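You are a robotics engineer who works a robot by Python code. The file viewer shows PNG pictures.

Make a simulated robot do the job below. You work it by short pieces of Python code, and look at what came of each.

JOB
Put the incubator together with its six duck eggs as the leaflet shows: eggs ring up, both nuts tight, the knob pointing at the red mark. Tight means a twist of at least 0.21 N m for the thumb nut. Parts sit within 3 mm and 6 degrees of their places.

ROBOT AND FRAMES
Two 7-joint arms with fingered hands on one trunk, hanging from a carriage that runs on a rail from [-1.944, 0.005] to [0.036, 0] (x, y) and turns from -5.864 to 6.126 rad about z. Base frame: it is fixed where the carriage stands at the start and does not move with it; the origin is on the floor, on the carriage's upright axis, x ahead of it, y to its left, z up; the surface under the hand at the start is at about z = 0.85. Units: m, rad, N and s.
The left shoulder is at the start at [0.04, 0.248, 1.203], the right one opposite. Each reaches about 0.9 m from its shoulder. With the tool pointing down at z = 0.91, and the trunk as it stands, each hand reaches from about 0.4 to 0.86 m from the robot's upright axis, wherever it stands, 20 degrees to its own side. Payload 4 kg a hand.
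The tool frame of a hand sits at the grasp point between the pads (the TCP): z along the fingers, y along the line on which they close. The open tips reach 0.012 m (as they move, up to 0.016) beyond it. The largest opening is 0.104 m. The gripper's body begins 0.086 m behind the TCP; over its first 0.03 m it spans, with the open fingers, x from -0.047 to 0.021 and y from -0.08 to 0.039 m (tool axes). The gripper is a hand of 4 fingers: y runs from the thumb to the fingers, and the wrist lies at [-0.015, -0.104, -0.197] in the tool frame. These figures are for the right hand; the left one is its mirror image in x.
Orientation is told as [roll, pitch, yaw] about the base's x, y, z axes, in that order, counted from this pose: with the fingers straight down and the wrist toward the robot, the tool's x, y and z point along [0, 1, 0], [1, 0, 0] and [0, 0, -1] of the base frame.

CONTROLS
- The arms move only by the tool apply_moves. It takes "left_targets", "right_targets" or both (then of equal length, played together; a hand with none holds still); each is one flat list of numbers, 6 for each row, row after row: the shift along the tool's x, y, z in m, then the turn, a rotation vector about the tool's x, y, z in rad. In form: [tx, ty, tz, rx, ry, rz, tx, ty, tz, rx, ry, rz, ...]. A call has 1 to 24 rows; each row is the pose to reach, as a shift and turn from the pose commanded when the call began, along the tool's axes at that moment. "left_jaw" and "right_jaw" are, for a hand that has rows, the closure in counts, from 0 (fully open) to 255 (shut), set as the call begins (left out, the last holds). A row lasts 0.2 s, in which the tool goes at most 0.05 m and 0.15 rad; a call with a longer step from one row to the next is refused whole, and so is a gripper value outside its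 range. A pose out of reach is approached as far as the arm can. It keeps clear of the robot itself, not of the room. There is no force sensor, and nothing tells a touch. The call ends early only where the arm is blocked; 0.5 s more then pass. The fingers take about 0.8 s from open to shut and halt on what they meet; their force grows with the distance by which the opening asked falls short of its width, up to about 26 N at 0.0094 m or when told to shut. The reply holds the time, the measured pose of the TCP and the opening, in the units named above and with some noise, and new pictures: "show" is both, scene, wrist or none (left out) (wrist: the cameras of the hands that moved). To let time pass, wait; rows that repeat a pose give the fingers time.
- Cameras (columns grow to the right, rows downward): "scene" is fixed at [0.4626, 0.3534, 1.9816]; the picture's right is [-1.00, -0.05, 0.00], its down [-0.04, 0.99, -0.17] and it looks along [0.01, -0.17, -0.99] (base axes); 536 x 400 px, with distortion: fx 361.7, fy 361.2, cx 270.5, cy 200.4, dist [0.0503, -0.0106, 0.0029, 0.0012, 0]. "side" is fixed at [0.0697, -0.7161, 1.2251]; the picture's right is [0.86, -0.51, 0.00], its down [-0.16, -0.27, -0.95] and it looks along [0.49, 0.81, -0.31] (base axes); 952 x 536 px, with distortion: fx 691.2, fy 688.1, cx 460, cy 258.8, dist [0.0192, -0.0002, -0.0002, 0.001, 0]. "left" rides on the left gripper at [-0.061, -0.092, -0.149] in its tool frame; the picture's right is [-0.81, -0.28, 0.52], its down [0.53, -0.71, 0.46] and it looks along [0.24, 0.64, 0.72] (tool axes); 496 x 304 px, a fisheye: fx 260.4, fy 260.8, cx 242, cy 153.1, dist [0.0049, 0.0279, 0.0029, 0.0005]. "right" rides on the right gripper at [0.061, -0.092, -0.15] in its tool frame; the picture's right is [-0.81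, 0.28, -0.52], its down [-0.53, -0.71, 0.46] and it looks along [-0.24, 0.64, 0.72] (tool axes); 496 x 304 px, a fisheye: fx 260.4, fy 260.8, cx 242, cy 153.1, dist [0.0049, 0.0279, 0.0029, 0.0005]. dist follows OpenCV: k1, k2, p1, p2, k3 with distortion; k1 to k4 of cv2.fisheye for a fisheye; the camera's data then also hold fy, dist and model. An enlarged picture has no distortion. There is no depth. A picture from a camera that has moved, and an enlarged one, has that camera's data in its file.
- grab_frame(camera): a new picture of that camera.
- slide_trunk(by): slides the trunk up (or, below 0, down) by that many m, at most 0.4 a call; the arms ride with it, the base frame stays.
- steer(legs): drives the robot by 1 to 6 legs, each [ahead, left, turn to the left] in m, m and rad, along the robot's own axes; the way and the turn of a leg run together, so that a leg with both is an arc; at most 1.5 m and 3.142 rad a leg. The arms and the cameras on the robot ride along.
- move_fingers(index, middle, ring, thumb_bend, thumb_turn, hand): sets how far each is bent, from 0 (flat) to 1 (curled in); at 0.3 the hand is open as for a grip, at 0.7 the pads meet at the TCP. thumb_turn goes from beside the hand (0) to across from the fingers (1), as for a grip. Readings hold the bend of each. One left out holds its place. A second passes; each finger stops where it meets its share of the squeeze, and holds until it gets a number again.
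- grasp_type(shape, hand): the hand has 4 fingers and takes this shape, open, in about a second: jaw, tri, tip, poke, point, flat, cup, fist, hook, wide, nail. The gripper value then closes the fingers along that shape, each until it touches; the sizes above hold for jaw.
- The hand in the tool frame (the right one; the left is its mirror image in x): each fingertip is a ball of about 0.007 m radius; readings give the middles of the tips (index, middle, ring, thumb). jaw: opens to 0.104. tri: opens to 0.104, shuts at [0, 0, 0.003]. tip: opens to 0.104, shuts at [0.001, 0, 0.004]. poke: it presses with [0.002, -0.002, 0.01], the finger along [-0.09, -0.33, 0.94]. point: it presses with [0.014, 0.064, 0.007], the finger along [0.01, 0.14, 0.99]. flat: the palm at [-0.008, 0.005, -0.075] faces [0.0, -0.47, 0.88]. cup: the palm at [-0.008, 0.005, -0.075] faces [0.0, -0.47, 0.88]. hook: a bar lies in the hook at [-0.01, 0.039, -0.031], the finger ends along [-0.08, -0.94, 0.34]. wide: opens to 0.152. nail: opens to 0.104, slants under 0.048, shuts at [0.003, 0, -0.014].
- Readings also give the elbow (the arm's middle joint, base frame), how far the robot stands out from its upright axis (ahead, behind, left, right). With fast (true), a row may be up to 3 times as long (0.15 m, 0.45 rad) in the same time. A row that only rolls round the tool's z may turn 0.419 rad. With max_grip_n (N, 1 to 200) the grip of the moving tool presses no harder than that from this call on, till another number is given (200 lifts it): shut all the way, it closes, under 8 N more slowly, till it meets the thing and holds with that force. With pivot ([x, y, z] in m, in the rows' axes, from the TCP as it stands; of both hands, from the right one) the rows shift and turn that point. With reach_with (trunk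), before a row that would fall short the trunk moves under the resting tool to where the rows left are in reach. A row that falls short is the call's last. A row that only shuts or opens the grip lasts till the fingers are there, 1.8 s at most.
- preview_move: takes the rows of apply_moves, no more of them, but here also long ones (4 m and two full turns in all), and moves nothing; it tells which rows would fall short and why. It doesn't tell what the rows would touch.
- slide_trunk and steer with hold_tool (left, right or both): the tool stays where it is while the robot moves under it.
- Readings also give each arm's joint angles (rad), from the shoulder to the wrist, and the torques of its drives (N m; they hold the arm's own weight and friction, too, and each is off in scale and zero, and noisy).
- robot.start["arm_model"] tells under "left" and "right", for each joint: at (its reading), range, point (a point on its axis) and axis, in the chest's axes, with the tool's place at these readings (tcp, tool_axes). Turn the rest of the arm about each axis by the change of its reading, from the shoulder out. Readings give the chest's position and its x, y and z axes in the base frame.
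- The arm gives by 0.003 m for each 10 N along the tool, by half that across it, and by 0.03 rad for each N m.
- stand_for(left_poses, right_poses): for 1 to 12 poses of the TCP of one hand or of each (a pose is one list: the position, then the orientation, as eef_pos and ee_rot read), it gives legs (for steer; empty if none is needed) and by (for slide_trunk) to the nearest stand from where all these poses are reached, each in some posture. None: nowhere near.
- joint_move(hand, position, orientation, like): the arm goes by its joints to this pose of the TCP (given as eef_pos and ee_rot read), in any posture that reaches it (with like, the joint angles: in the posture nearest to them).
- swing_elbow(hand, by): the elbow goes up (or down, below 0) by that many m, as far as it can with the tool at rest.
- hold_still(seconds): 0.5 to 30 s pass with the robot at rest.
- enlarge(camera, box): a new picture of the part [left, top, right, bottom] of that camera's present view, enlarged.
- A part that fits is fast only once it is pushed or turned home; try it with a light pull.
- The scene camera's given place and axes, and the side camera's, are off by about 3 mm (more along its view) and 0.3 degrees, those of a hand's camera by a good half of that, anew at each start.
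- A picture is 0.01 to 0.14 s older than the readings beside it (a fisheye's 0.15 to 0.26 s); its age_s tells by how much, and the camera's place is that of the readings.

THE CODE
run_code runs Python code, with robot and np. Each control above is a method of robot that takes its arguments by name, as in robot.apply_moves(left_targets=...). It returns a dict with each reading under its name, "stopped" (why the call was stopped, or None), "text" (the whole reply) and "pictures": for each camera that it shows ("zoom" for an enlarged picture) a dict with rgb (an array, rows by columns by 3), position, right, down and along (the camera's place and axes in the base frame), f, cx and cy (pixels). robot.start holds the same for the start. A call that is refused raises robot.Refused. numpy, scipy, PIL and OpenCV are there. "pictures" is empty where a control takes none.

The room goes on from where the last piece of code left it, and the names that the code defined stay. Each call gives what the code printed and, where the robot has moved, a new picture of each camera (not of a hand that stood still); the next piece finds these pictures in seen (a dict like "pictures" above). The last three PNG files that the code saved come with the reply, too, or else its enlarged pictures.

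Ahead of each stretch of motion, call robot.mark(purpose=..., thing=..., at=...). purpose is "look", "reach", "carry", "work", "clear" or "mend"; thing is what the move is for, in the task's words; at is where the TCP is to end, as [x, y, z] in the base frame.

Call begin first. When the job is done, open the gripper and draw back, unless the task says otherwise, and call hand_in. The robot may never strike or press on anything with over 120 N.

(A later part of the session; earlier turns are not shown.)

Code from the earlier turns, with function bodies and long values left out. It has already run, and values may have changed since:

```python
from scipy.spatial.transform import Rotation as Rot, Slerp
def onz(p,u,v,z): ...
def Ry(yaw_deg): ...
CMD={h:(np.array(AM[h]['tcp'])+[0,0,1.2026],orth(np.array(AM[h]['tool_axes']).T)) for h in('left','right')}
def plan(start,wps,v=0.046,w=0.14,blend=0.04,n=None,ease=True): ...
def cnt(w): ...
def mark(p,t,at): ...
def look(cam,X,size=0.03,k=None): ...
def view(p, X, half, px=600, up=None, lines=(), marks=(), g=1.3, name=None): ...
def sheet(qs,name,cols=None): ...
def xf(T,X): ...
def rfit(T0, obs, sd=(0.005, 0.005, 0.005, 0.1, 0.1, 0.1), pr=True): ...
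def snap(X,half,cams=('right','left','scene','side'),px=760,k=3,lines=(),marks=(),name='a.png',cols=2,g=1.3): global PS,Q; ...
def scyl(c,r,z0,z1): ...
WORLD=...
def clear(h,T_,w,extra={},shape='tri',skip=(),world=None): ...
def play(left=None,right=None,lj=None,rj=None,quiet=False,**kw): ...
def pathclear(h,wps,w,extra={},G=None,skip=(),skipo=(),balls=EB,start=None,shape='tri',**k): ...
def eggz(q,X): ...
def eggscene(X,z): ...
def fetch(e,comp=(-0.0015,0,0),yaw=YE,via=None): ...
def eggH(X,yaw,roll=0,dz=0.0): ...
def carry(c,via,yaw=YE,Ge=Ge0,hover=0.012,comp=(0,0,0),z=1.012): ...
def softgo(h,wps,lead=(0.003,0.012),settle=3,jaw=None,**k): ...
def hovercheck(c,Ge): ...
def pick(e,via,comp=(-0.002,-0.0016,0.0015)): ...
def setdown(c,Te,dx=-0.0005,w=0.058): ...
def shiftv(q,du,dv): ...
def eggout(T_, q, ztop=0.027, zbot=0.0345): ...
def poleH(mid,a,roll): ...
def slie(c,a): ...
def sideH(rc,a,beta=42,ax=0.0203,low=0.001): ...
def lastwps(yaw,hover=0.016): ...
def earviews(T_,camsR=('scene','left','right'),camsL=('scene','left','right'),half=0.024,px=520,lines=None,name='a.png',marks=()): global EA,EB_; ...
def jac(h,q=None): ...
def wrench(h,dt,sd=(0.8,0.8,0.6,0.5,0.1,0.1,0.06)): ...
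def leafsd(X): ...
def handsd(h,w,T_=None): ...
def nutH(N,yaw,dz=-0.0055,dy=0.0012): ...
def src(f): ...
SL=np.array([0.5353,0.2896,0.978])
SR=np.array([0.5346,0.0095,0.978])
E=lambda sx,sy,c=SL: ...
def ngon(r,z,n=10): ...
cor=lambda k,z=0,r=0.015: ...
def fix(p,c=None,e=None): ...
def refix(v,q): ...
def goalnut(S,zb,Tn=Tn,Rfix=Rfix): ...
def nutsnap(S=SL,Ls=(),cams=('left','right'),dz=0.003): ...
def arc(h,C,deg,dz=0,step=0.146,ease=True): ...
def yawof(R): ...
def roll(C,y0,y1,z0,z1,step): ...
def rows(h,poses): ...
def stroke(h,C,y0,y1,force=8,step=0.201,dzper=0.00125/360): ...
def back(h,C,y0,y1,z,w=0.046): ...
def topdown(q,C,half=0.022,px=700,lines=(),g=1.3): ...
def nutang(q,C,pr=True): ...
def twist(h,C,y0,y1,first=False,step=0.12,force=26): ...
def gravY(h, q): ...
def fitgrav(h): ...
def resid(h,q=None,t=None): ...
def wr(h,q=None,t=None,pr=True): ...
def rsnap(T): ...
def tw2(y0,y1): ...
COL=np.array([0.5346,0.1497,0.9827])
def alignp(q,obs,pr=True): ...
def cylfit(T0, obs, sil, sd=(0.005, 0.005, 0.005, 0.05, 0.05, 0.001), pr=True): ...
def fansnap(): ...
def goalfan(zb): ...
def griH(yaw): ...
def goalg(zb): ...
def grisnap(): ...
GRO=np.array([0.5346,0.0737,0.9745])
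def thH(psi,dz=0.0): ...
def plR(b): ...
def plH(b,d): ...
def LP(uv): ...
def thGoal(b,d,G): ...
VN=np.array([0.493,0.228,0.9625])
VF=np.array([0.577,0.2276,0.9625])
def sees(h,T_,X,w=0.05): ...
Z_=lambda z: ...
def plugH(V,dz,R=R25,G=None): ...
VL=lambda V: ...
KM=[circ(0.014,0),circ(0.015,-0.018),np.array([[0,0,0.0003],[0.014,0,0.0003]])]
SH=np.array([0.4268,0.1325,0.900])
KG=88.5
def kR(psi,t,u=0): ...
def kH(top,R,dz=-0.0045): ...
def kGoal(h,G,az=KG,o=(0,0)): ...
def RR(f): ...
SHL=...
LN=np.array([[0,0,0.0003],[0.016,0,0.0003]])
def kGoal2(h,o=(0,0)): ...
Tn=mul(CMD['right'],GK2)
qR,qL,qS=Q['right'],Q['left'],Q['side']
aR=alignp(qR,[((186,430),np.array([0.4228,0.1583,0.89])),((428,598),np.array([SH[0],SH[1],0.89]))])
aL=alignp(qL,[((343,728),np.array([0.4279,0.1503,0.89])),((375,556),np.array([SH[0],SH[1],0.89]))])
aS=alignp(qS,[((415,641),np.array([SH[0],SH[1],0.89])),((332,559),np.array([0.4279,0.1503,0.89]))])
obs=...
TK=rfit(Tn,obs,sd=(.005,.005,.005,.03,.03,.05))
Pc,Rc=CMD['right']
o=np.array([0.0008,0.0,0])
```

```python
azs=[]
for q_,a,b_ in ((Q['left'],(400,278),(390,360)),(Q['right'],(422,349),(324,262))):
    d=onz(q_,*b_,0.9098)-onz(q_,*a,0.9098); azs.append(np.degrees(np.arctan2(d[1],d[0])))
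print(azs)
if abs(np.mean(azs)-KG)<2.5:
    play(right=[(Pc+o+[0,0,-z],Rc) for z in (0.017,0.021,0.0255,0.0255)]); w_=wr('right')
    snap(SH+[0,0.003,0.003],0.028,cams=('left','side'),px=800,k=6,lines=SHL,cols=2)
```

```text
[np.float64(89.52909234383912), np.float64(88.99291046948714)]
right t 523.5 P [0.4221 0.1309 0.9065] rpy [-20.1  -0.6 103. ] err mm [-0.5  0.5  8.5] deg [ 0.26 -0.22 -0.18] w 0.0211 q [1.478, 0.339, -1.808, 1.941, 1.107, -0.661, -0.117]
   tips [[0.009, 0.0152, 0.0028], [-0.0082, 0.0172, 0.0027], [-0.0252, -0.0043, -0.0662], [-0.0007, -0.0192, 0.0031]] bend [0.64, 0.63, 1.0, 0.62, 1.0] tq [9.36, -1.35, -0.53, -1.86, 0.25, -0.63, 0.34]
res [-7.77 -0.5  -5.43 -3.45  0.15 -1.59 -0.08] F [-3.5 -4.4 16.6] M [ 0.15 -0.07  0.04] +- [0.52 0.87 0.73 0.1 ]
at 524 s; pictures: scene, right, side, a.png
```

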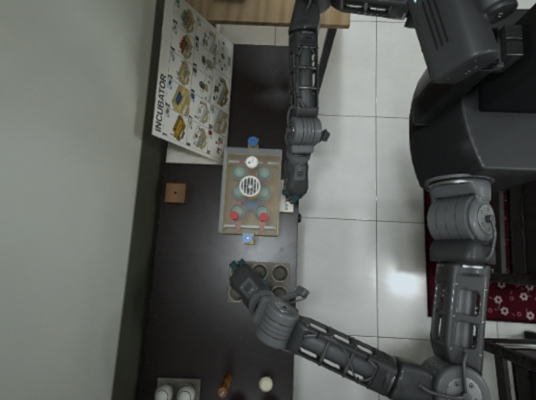

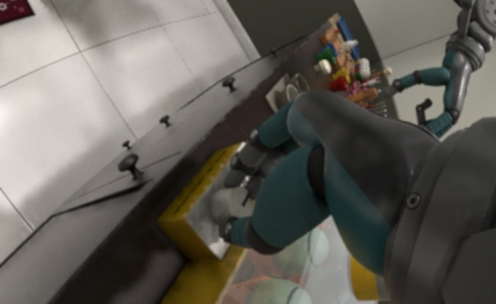

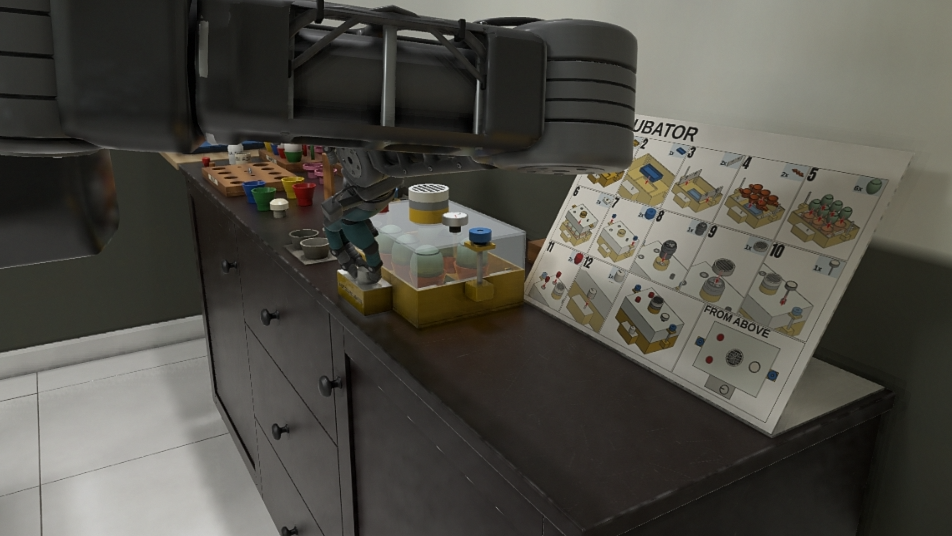

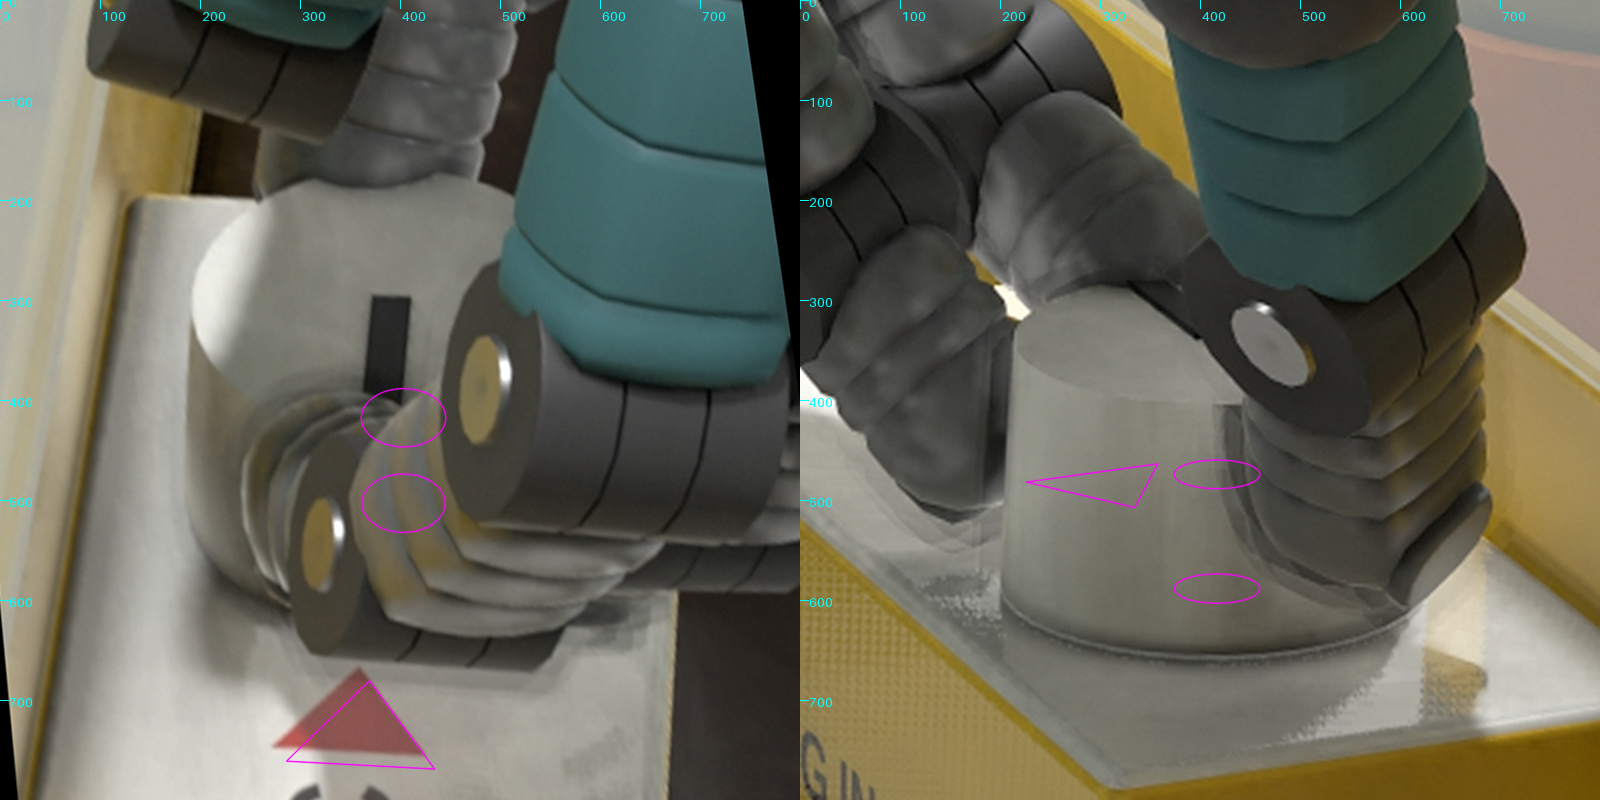

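```python
play(right=[(Pc+o+[0,0,-z],Rc) for z in (0.018,0.0118,0.0118)]); w_=wr('right')
snap(SH+[0,0.003,0.003],0.028,cams=('left','side'),px=800,k=6,lines=SHL,cols=2)
```

```text
right t 524.2 P [0.4233 0.1299 0.908 ] rpy [-19.7  -0.2 102.8] err mm [ 0.7 -0.5 -3.7] deg [-0.22  0.08 -0.4 ] w 0.0204 q [1.485, 0.339, -1.803, 1.943, 1.124, -0.674, -0.122]
   tips [[0.009, 0.0152, 0.0028], [-0.0083, 0.0179, 0.0044], [-0.0252, -0.0043, -0.0662], [-0.001, -0.0177, 0.0031]] bend [0.64, 0.62, 1.0, 0.62, 1.0] tq [17.98, -0.82, 5.68, 3.94, 0.48, 1.58, 0.47]
res [ 0.81 -0.03  0.79  2.45  0.38  0.62  0.05] F [ 3.5  1.8 -4. ] M [-0.12  0.   -0.13] +- [0.52 0.86 0.73 0.1 ]
at 524 s; pictures: scene, side, a.png
```

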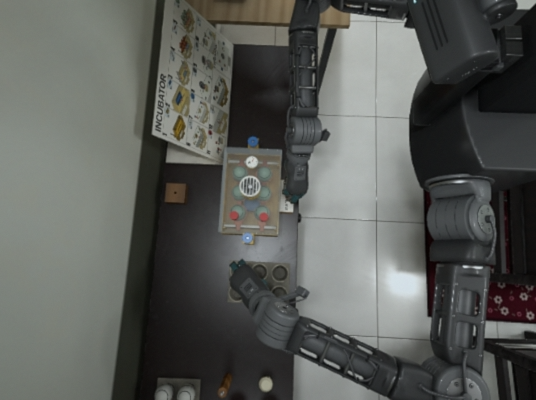

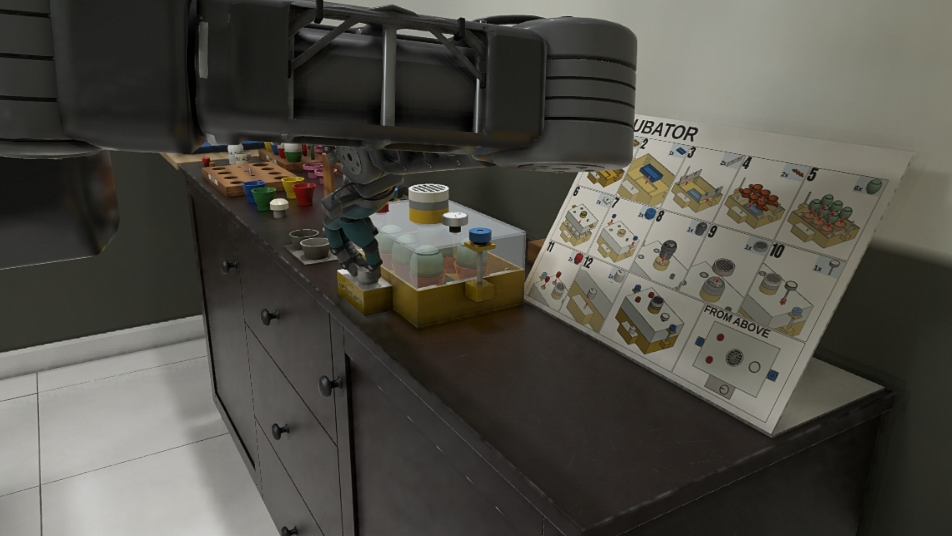

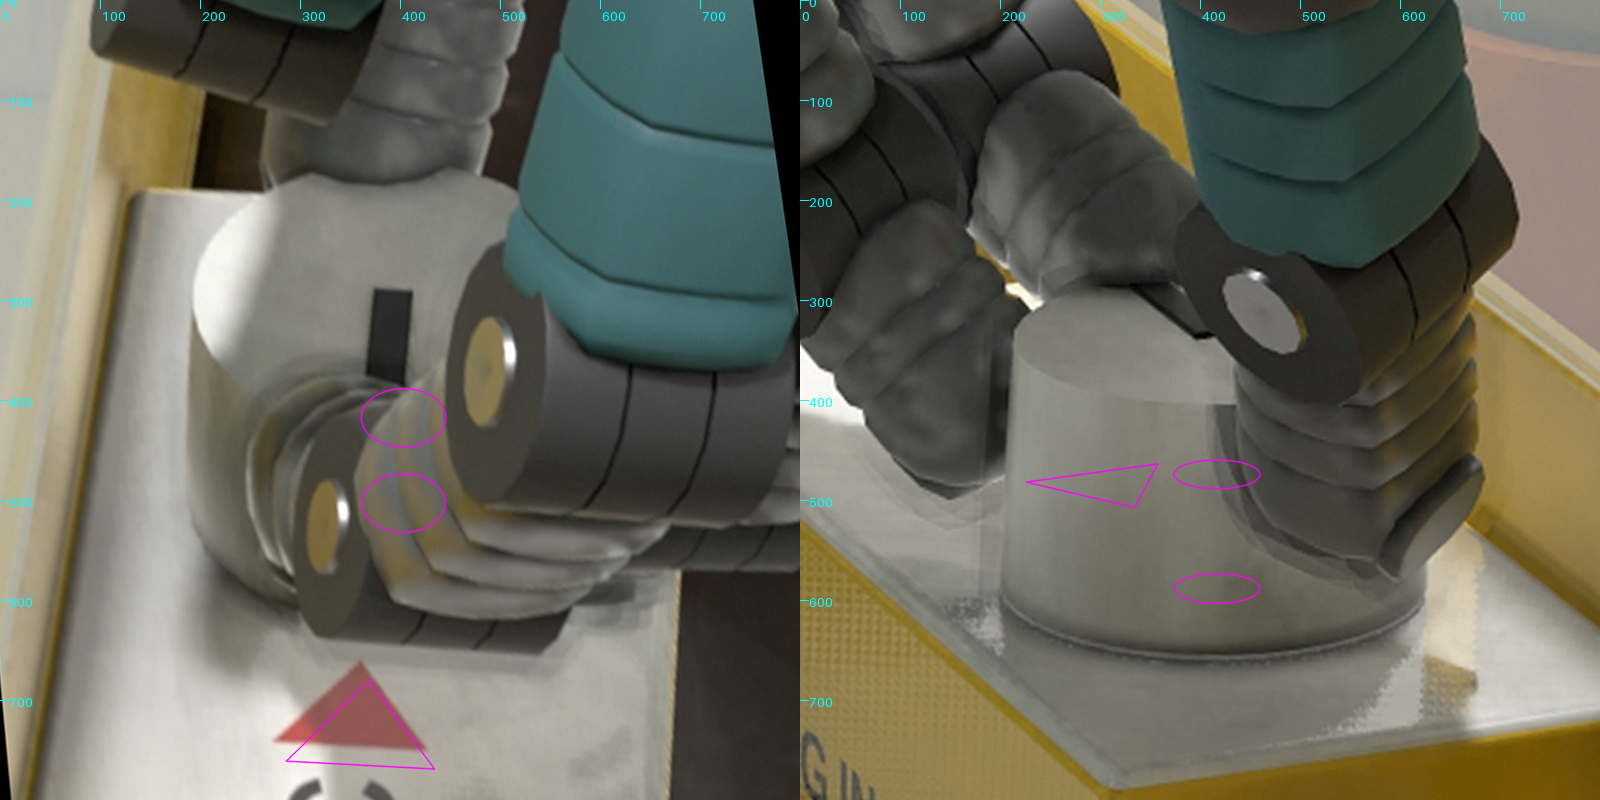

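```python
WORLD['knob']=scyl(SH,0.015,0.89,0.9083)
Pk,Rk=CMD['right']; P_=Pk+[0,0,-0.003]
END=(np.array([0.47,-0.10,1.03]),Ry(75)); sl=Slerp([0,1],Rot.from_matrix([Rk,END[1]]))
s0=[(P_,Rk),(P_+[0,0,0.002],Rk),(P_+[-0.002,0,0.018],Rk)]
wps=[(P_+[-0.004,-0.003,0.085],Rk),(np.array([0.445,0.04,1.025]),sl(0.5).as_matrix()),END]
print(clear('right',s0[0],0.04,skip=('ctl','knob','shaft')))
pathclear('right',wps,0.04,start=s0[-1],blend=0.025,skip=('knob',))
pp=s0+plan(s0[-1],wps,blend=0.025); t_=robot.preview_move(right_targets=rows('right',pp))['text']; print(t_)
if 'every row is in reach' in t_:
    mark('clear','knob',END[0])
    play(right=pp+[pp[-1]],rj=cnt(0.04))
    KS=np.array([SH[0],SH[1],0.9083])
    snap(KS+[0,0.008,-0.008],0.035,cams=('scene','left','side','right'),px=760,k=5,cols=2)
```

```text
(7.9, 'lid')
clear hand (13.9, 'lid', 0) load None of 32
every row is in reach
right fingertips at the last pose, as now bent (base frame): [[0.464, -0.083, 1.027], [0.481, -0.085, 1.026], [0.492, -0.11, 1.096], [0.465, -0.117, 1.027]]
right t 526.9 P [ 0.4693 -0.1039  1.028 ] rpy [ 0.1 -0.1 74.9] err mm [-0.7 -3.9 -2. ] deg [ 0.14  0.08 -0.06] w 0.0405 q [1.674, 1.012, -1.632, 2.112, 1.789, -0.934, -0.26]
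   tips [[0.0078, 0.0258, 0.0037], [-0.0084, 0.0274, 0.0038], [-0.0256, -0.0077, -0.0558], [-0.0005, -0.0273, 0.0029]] bend [0.55, 0.54, 0.95, 0.55, 1.0] tq [15.14, -1.1, 4.68, -1.22, 0.32, 0.8, 0.4]
at 527 s; pictures: scene, right, side, a.png
```

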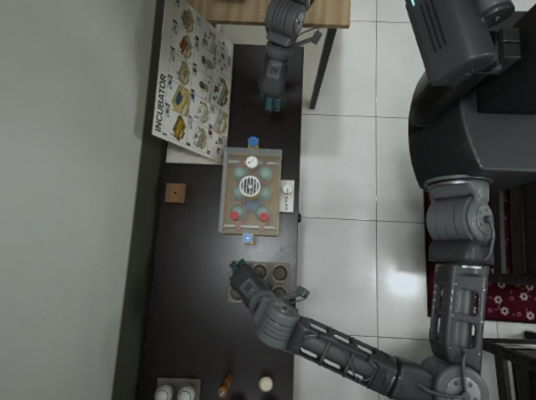

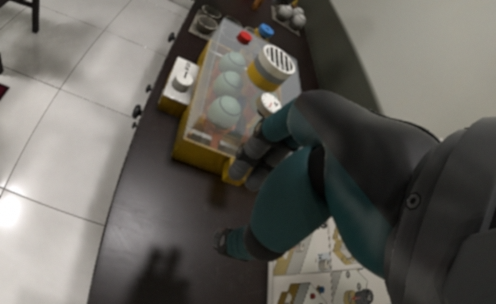

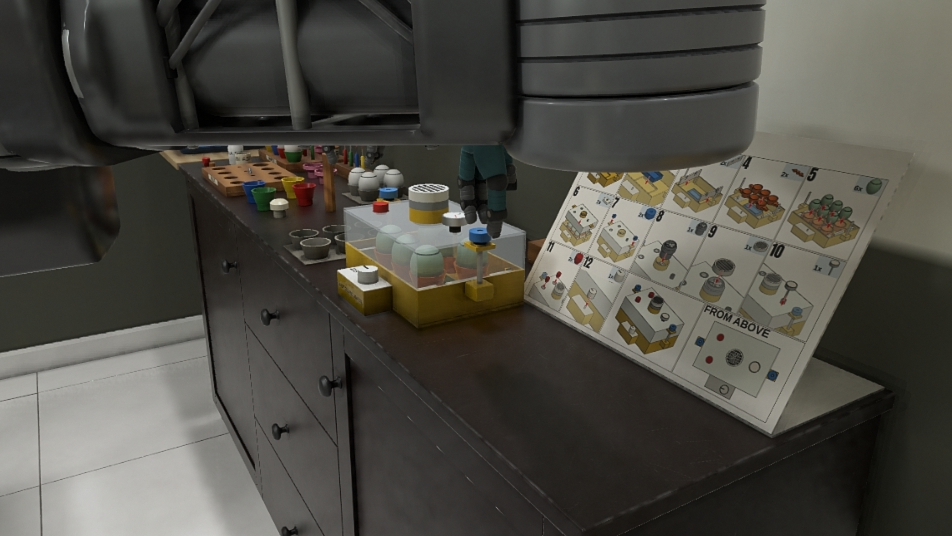

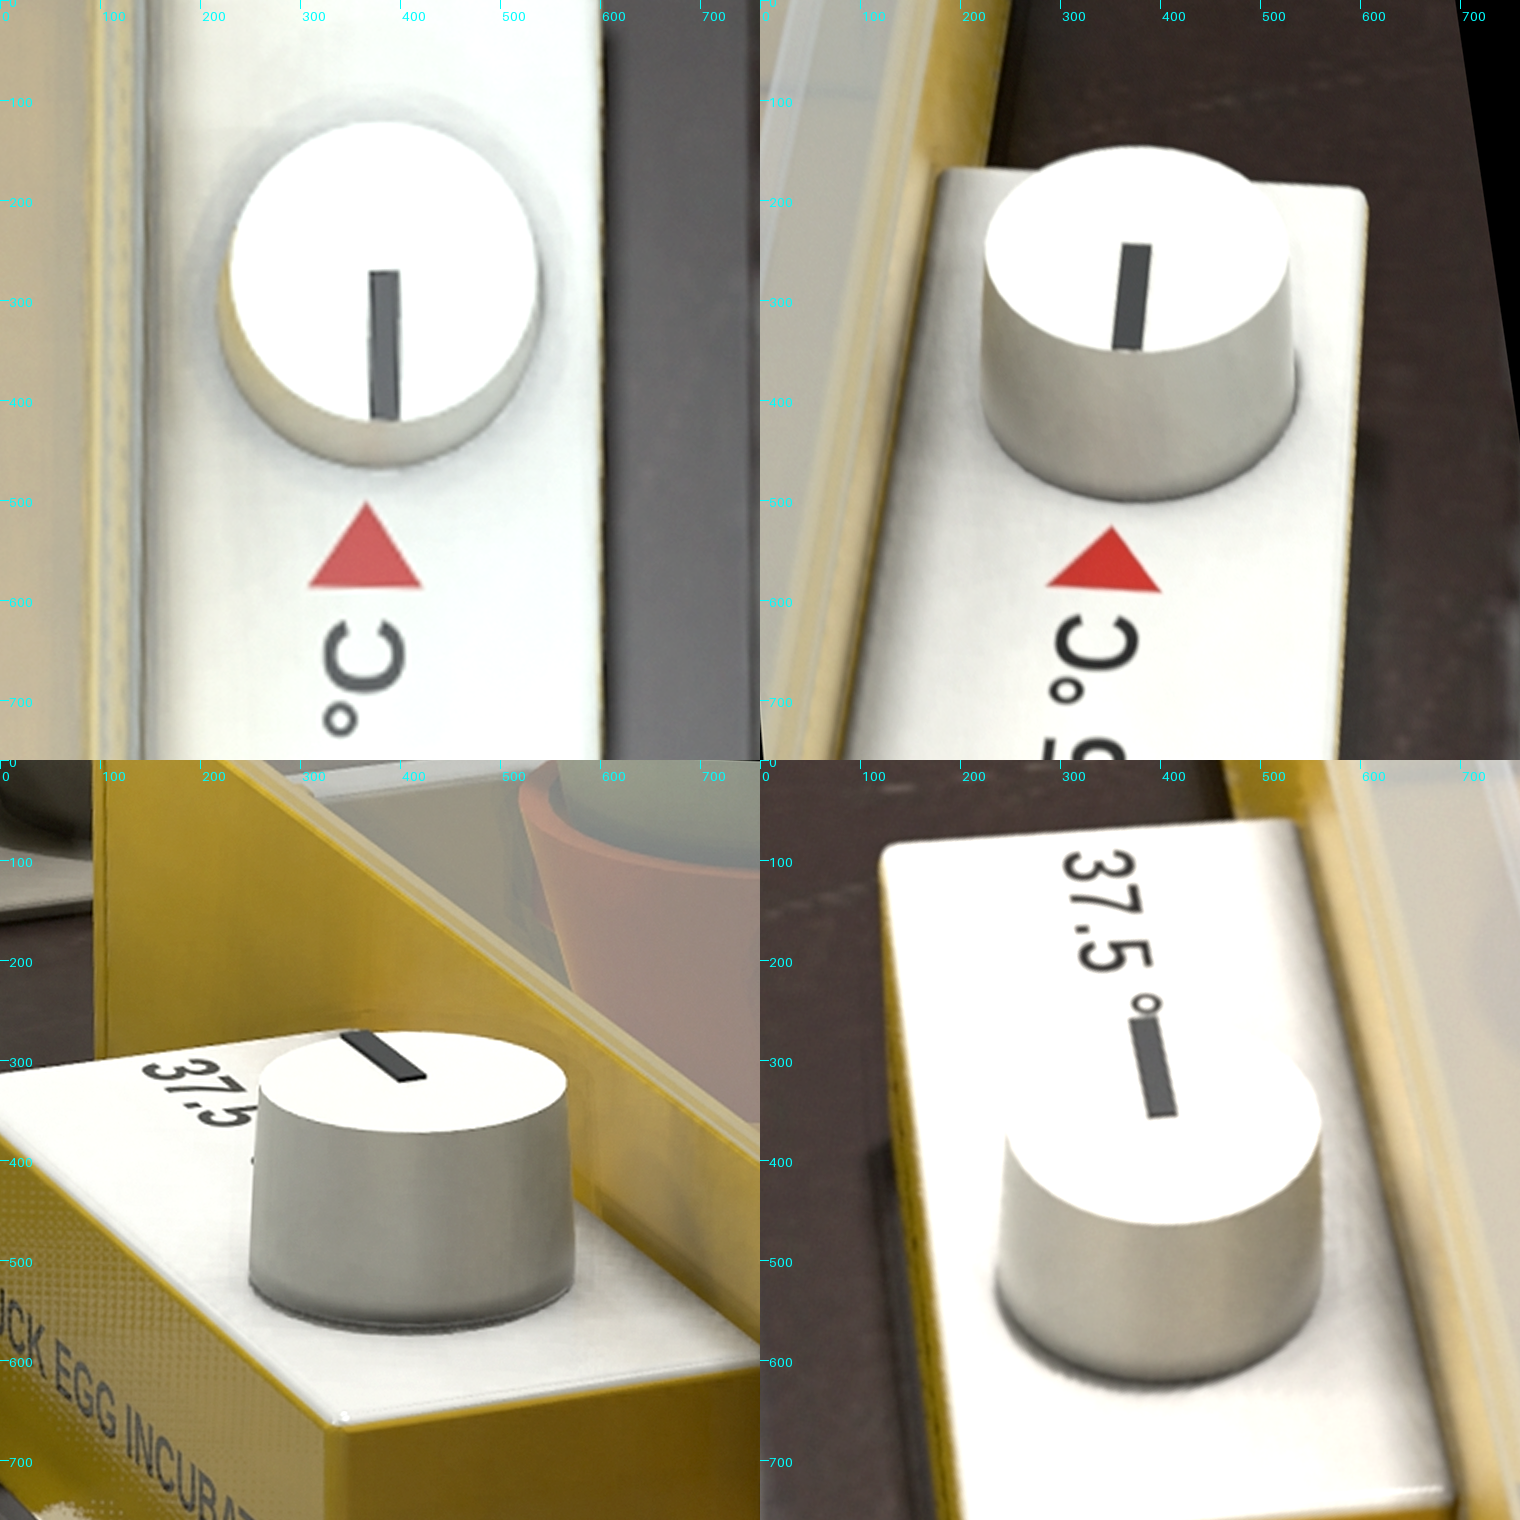

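```python
C=np.array([0.525,0.15,0.93])
qa=view(look('scene',C,0.19,4),C,0.17,1000)
qb=view(look('side',C,0.17,4),C,0.15,1000)
sheet([qa,qb],'a.png')
qc=view(look('left',C,0.16,3),C,0.15,900); qd=view(look('right',C,0.16,3),C,0.15,900)
sheet([qc,qd],'b.png')
qs=[view(look('side',X,0.04),X,0.035,600) for X in (COL+[0,0,0.004],GRO+[0,0,0.002],SR-[0,0,0.012])]+[view(look('left',X,0.04,5),X,0.035,600) for X in (SL-[0,0,0.012],VF+[0,0,0.005],VN+[0,0,0.005])]
sheet(qs,'c.png',3)
```

```text
at 527 s; pictures: a.png, b.png, c.png
```

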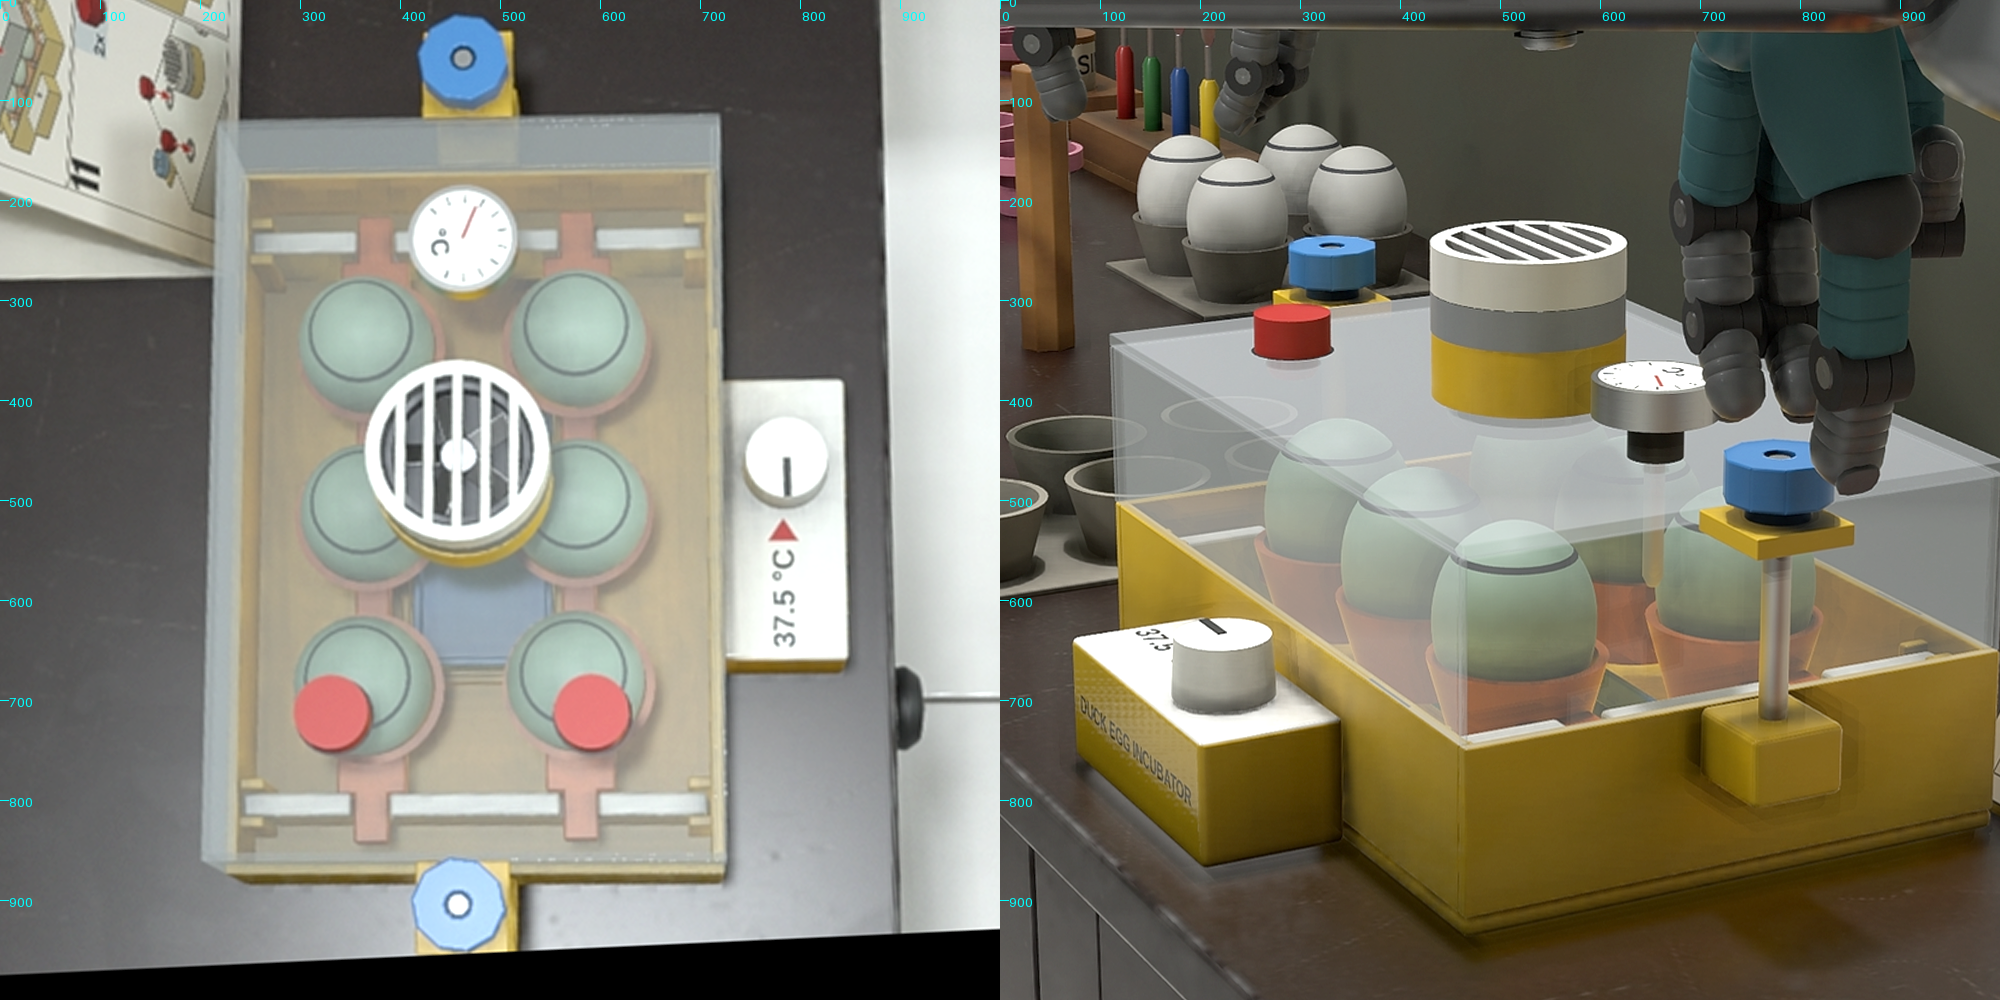

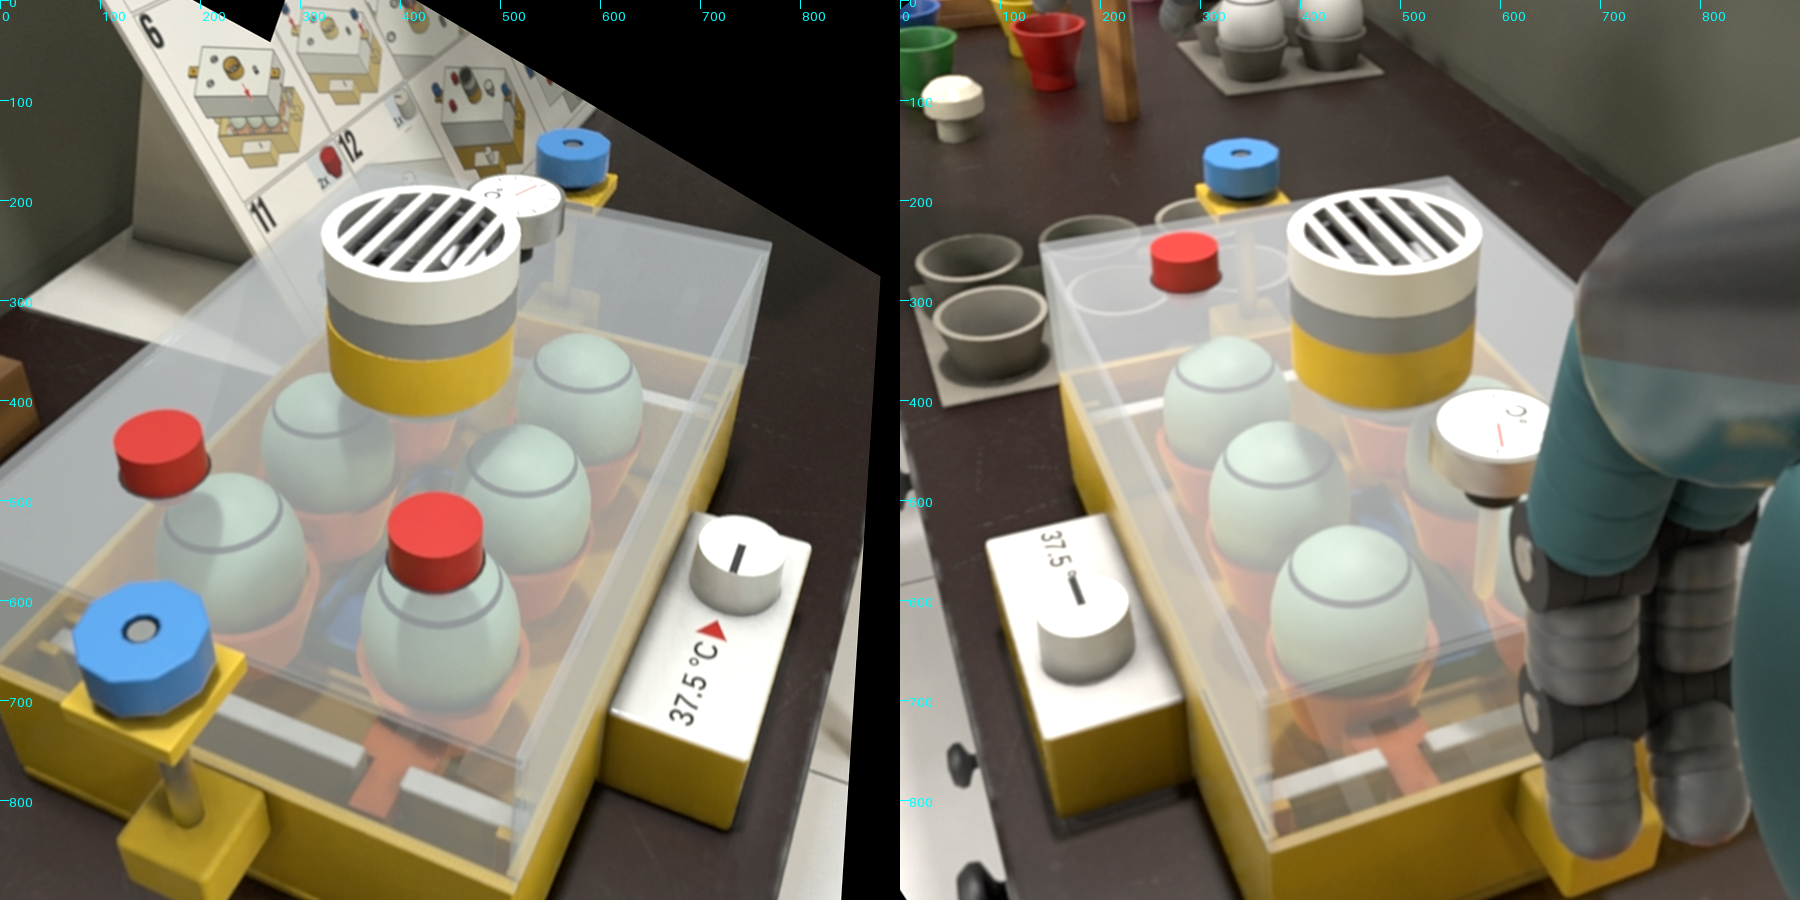

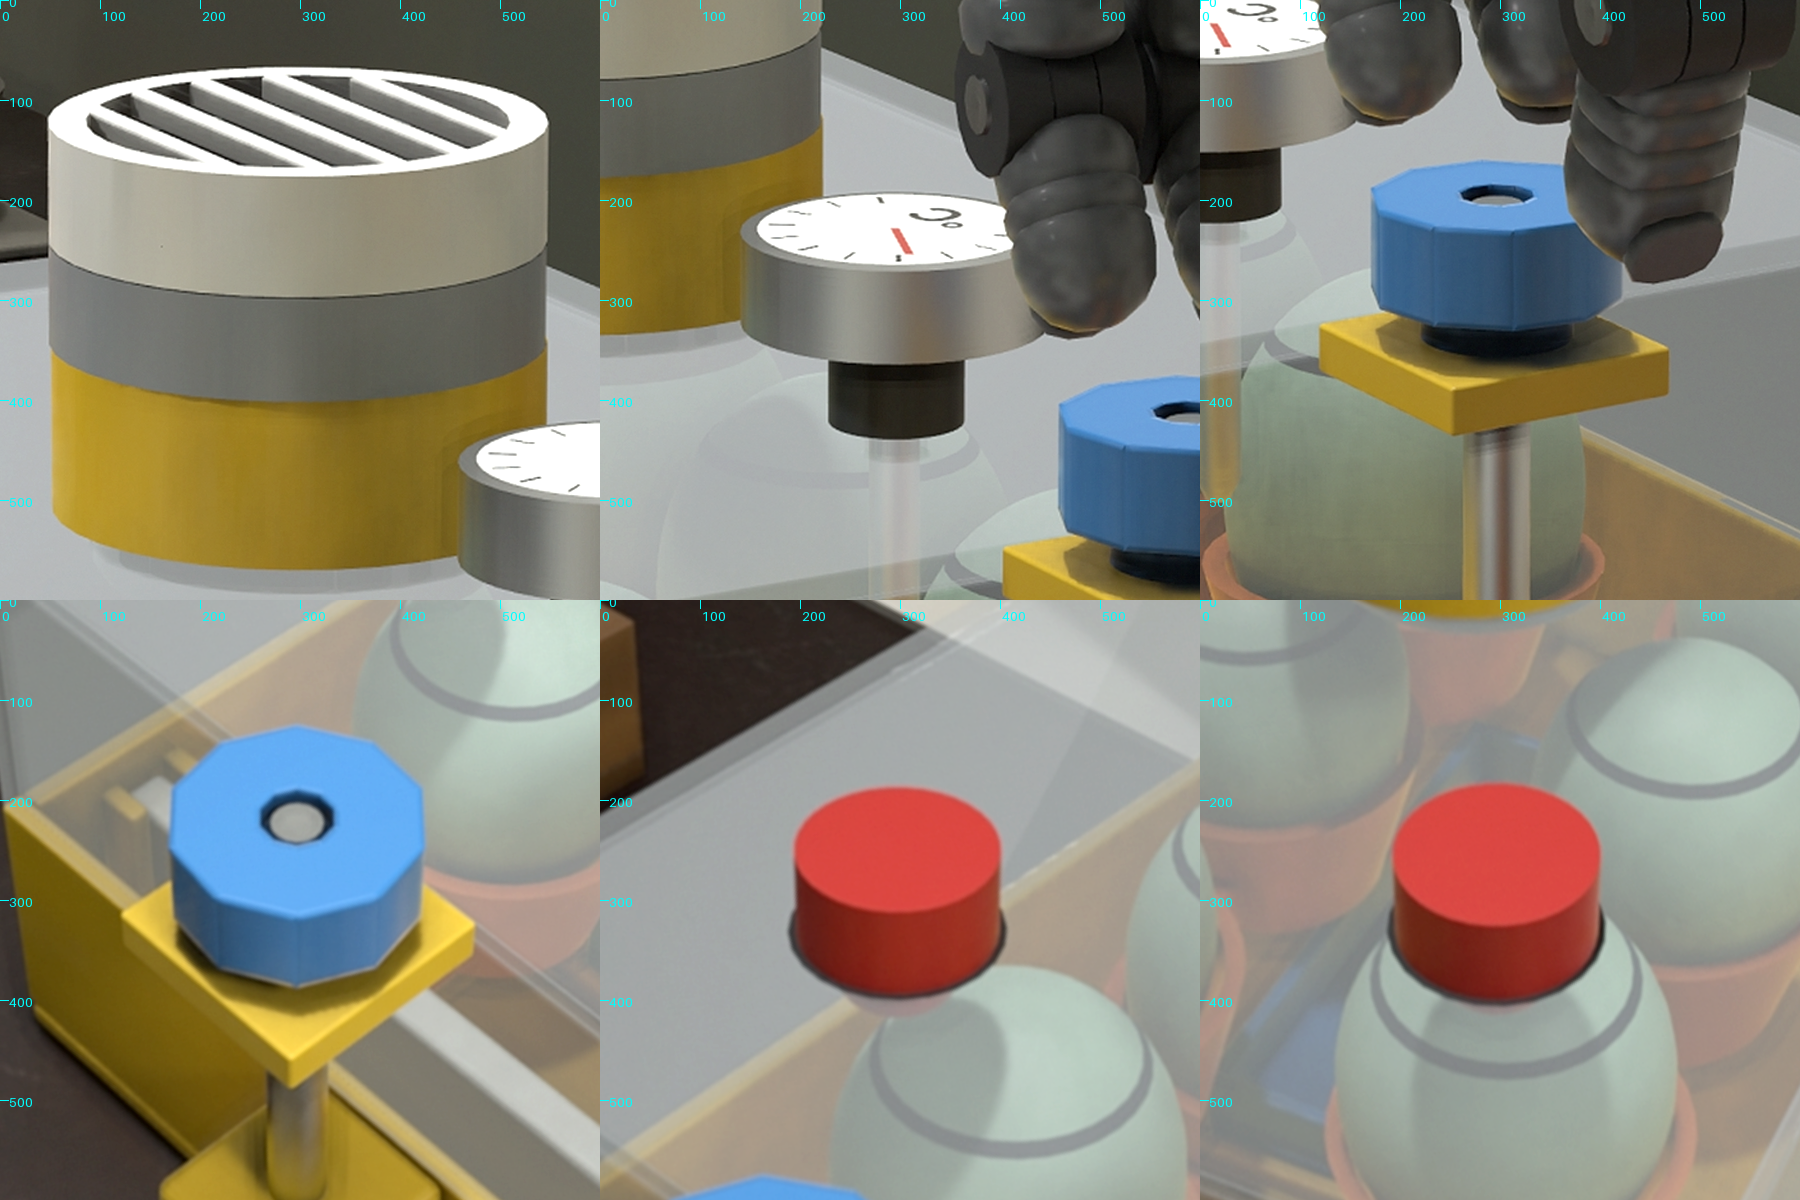

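```python
EL=(CMD['left'][0]+[0.02,0.04,0.045],CMD['left'][1]); ER=(CMD['right'][0]+[0.01,-0.045,0.045],CMD['right'][1])
pathclear('left',[EL],0.104); pathclear('right',[ER],0.104)
pL=plan(CMD['left'],[EL],n=4); pR=plan(CMD['right'],[ER],n=4)
t_=robot.preview_move(left_targets=rows('left',pL),right_targets=rows('right',pR))['text']; print(t_)
if 'every row is in reach' in t_:
    mark('clear','incubator',ER[0])
    play(left=pL,right=pR,lj=0,rj=0)
    print(clear('left',CMD['left'],0.104),clear('right',CMD['right'],0.104))
    qa=view(look('scene',C,0.19,4),C,0.17,900); qb=view(look('side',C,0.17,4),C,0.15,900); sheet([qa,qb],'a.png')
```

```text
clear hand (53.4, 'studL', 0) load None of 8
clear hand (67.0, 'studR', 0) load None of 8
every row is in reach
left fingertips at the last pose, as now bent (base frame): [[0.553, 0.407, 1.056], [0.564, 0.419, 1.056], [0.547, 0.458, 1.116], [0.511, 0.457, 1.057]]
right fingertips at the last pose, as now bent (base frame): [[0.478, -0.118, 1.071], [0.494, -0.121, 1.071], [0.501, -0.158, 1.131], [0.471, -0.172, 1.072]]
left t 528.2 P [0.5352 0.4345 1.0633] rpy [  0.1  -0.1 -42. ] err mm [ 0.2 -0.5  3.3] deg [-0.03 -0.12  0.  ] w 0.1037 q [2.161, 1.497, -2.054, 1.749, 1.953, -1.101, -0.553]
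   tips [[-0.0092, 0.0583, 0.0034], [0.0084, 0.0588, 0.0038], [0.0246, -0.0064, -0.0566], [0.0005, -0.0594, 0.0016]] bend [0.3, 0.3, 0.95, 0.3, 0.97] tq [8.38, -8.5, 8.87, -0.8, 0.18, 0.64, 0.01]
right t 528.2 P [ 0.4803 -0.1459  1.0756] rpy [ 0.1 -0.1 75. ] err mm [ 0.3 -0.9  0.6] deg [0.14 0.08 0.  ] w 0.0983 q [1.714, 1.098, -1.546, 2.063, 1.93, -1.065, -0.382]
   tips [[0.0086, 0.0594, 0.0029], [-0.008, 0.0593, 0.0032], [-0.0256, -0.0077, -0.0558], [-0.0003, -0.0598, 0.0027]] bend [0.3, 0.3, 0.95, 0.34, 0.97] tq [14.5, -1.55, 4.46, -2.13, 0.54, 0.77, 0.34]
(110.4, 'studL') (119.3, 'studR')
at 528 s; pictures: scene, right, left, side, a.png
```

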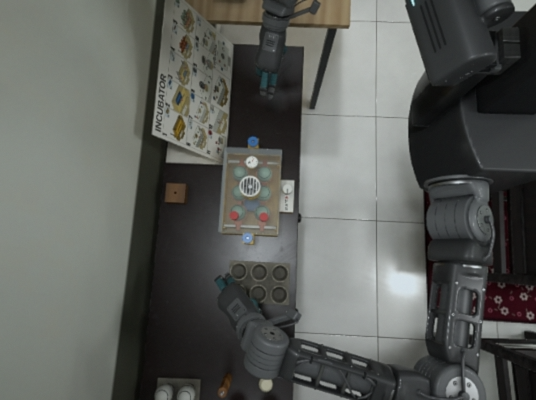

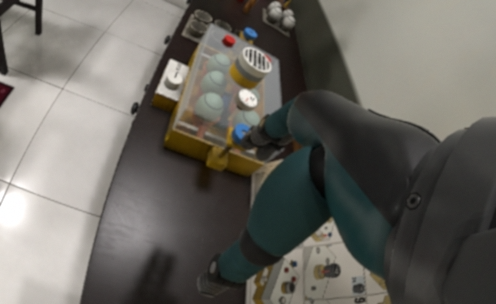

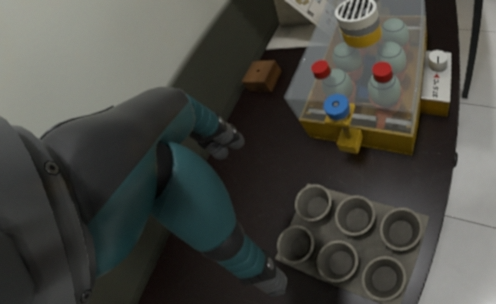

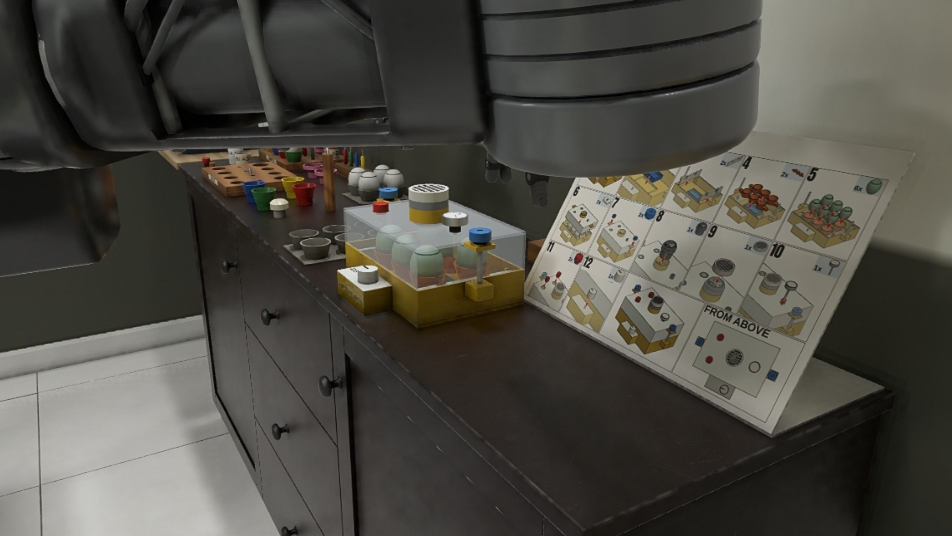

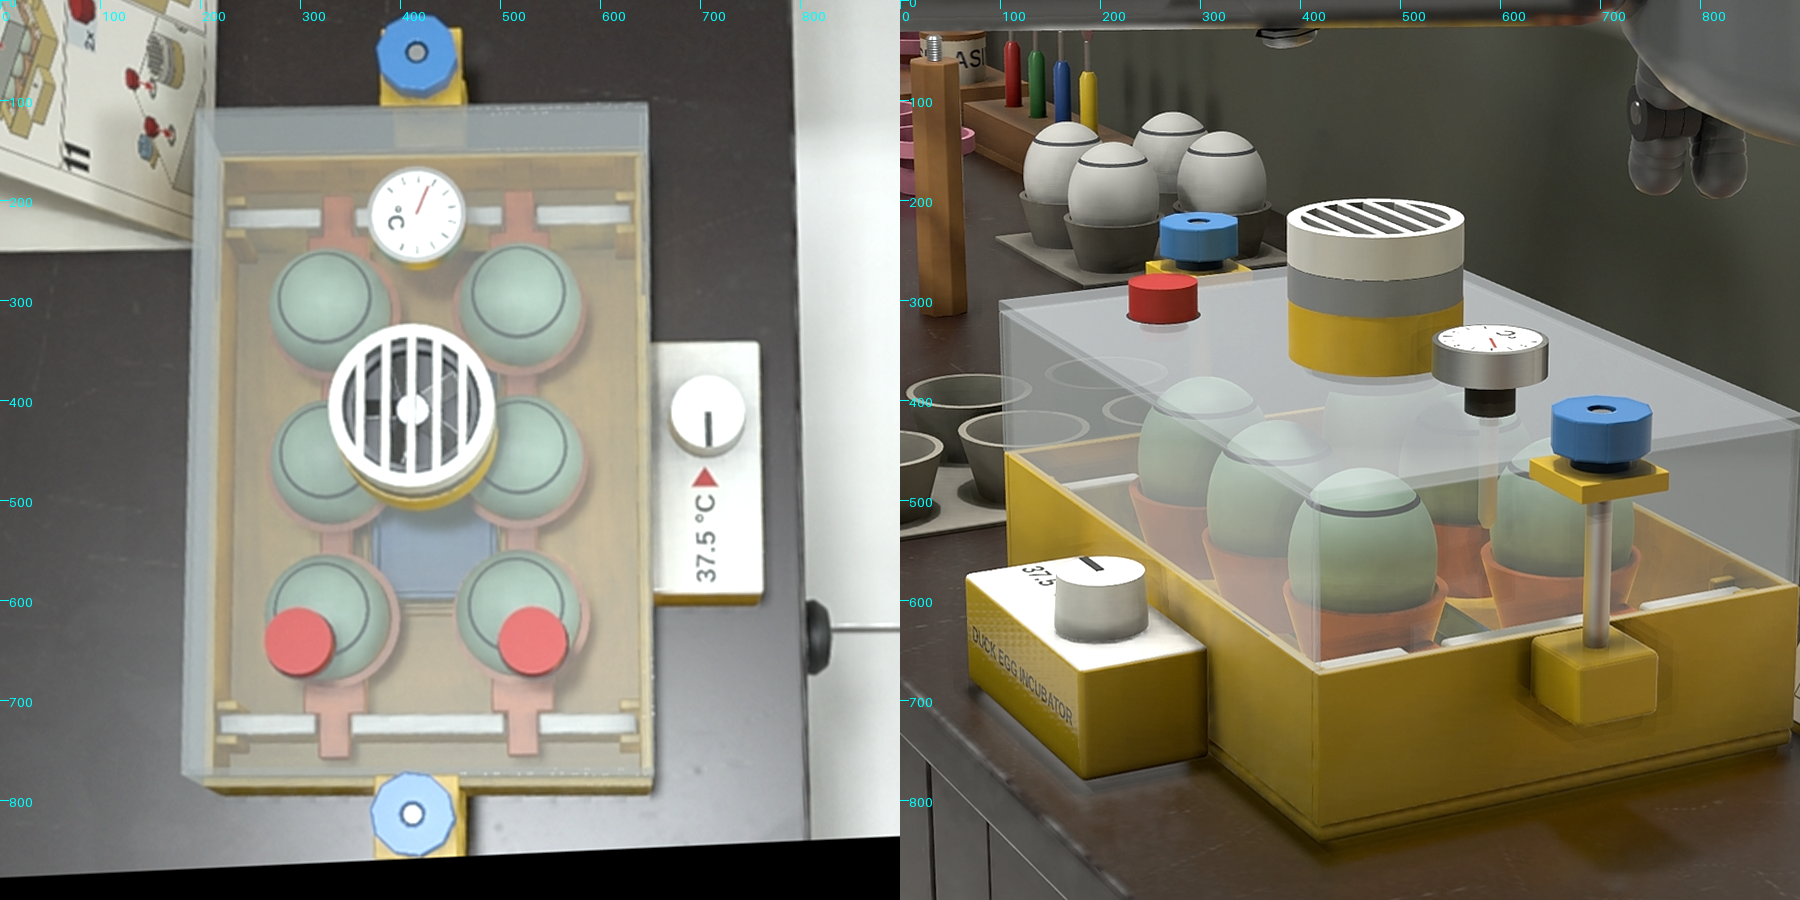

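Request:
hand_in()

```text
Handed in.
```

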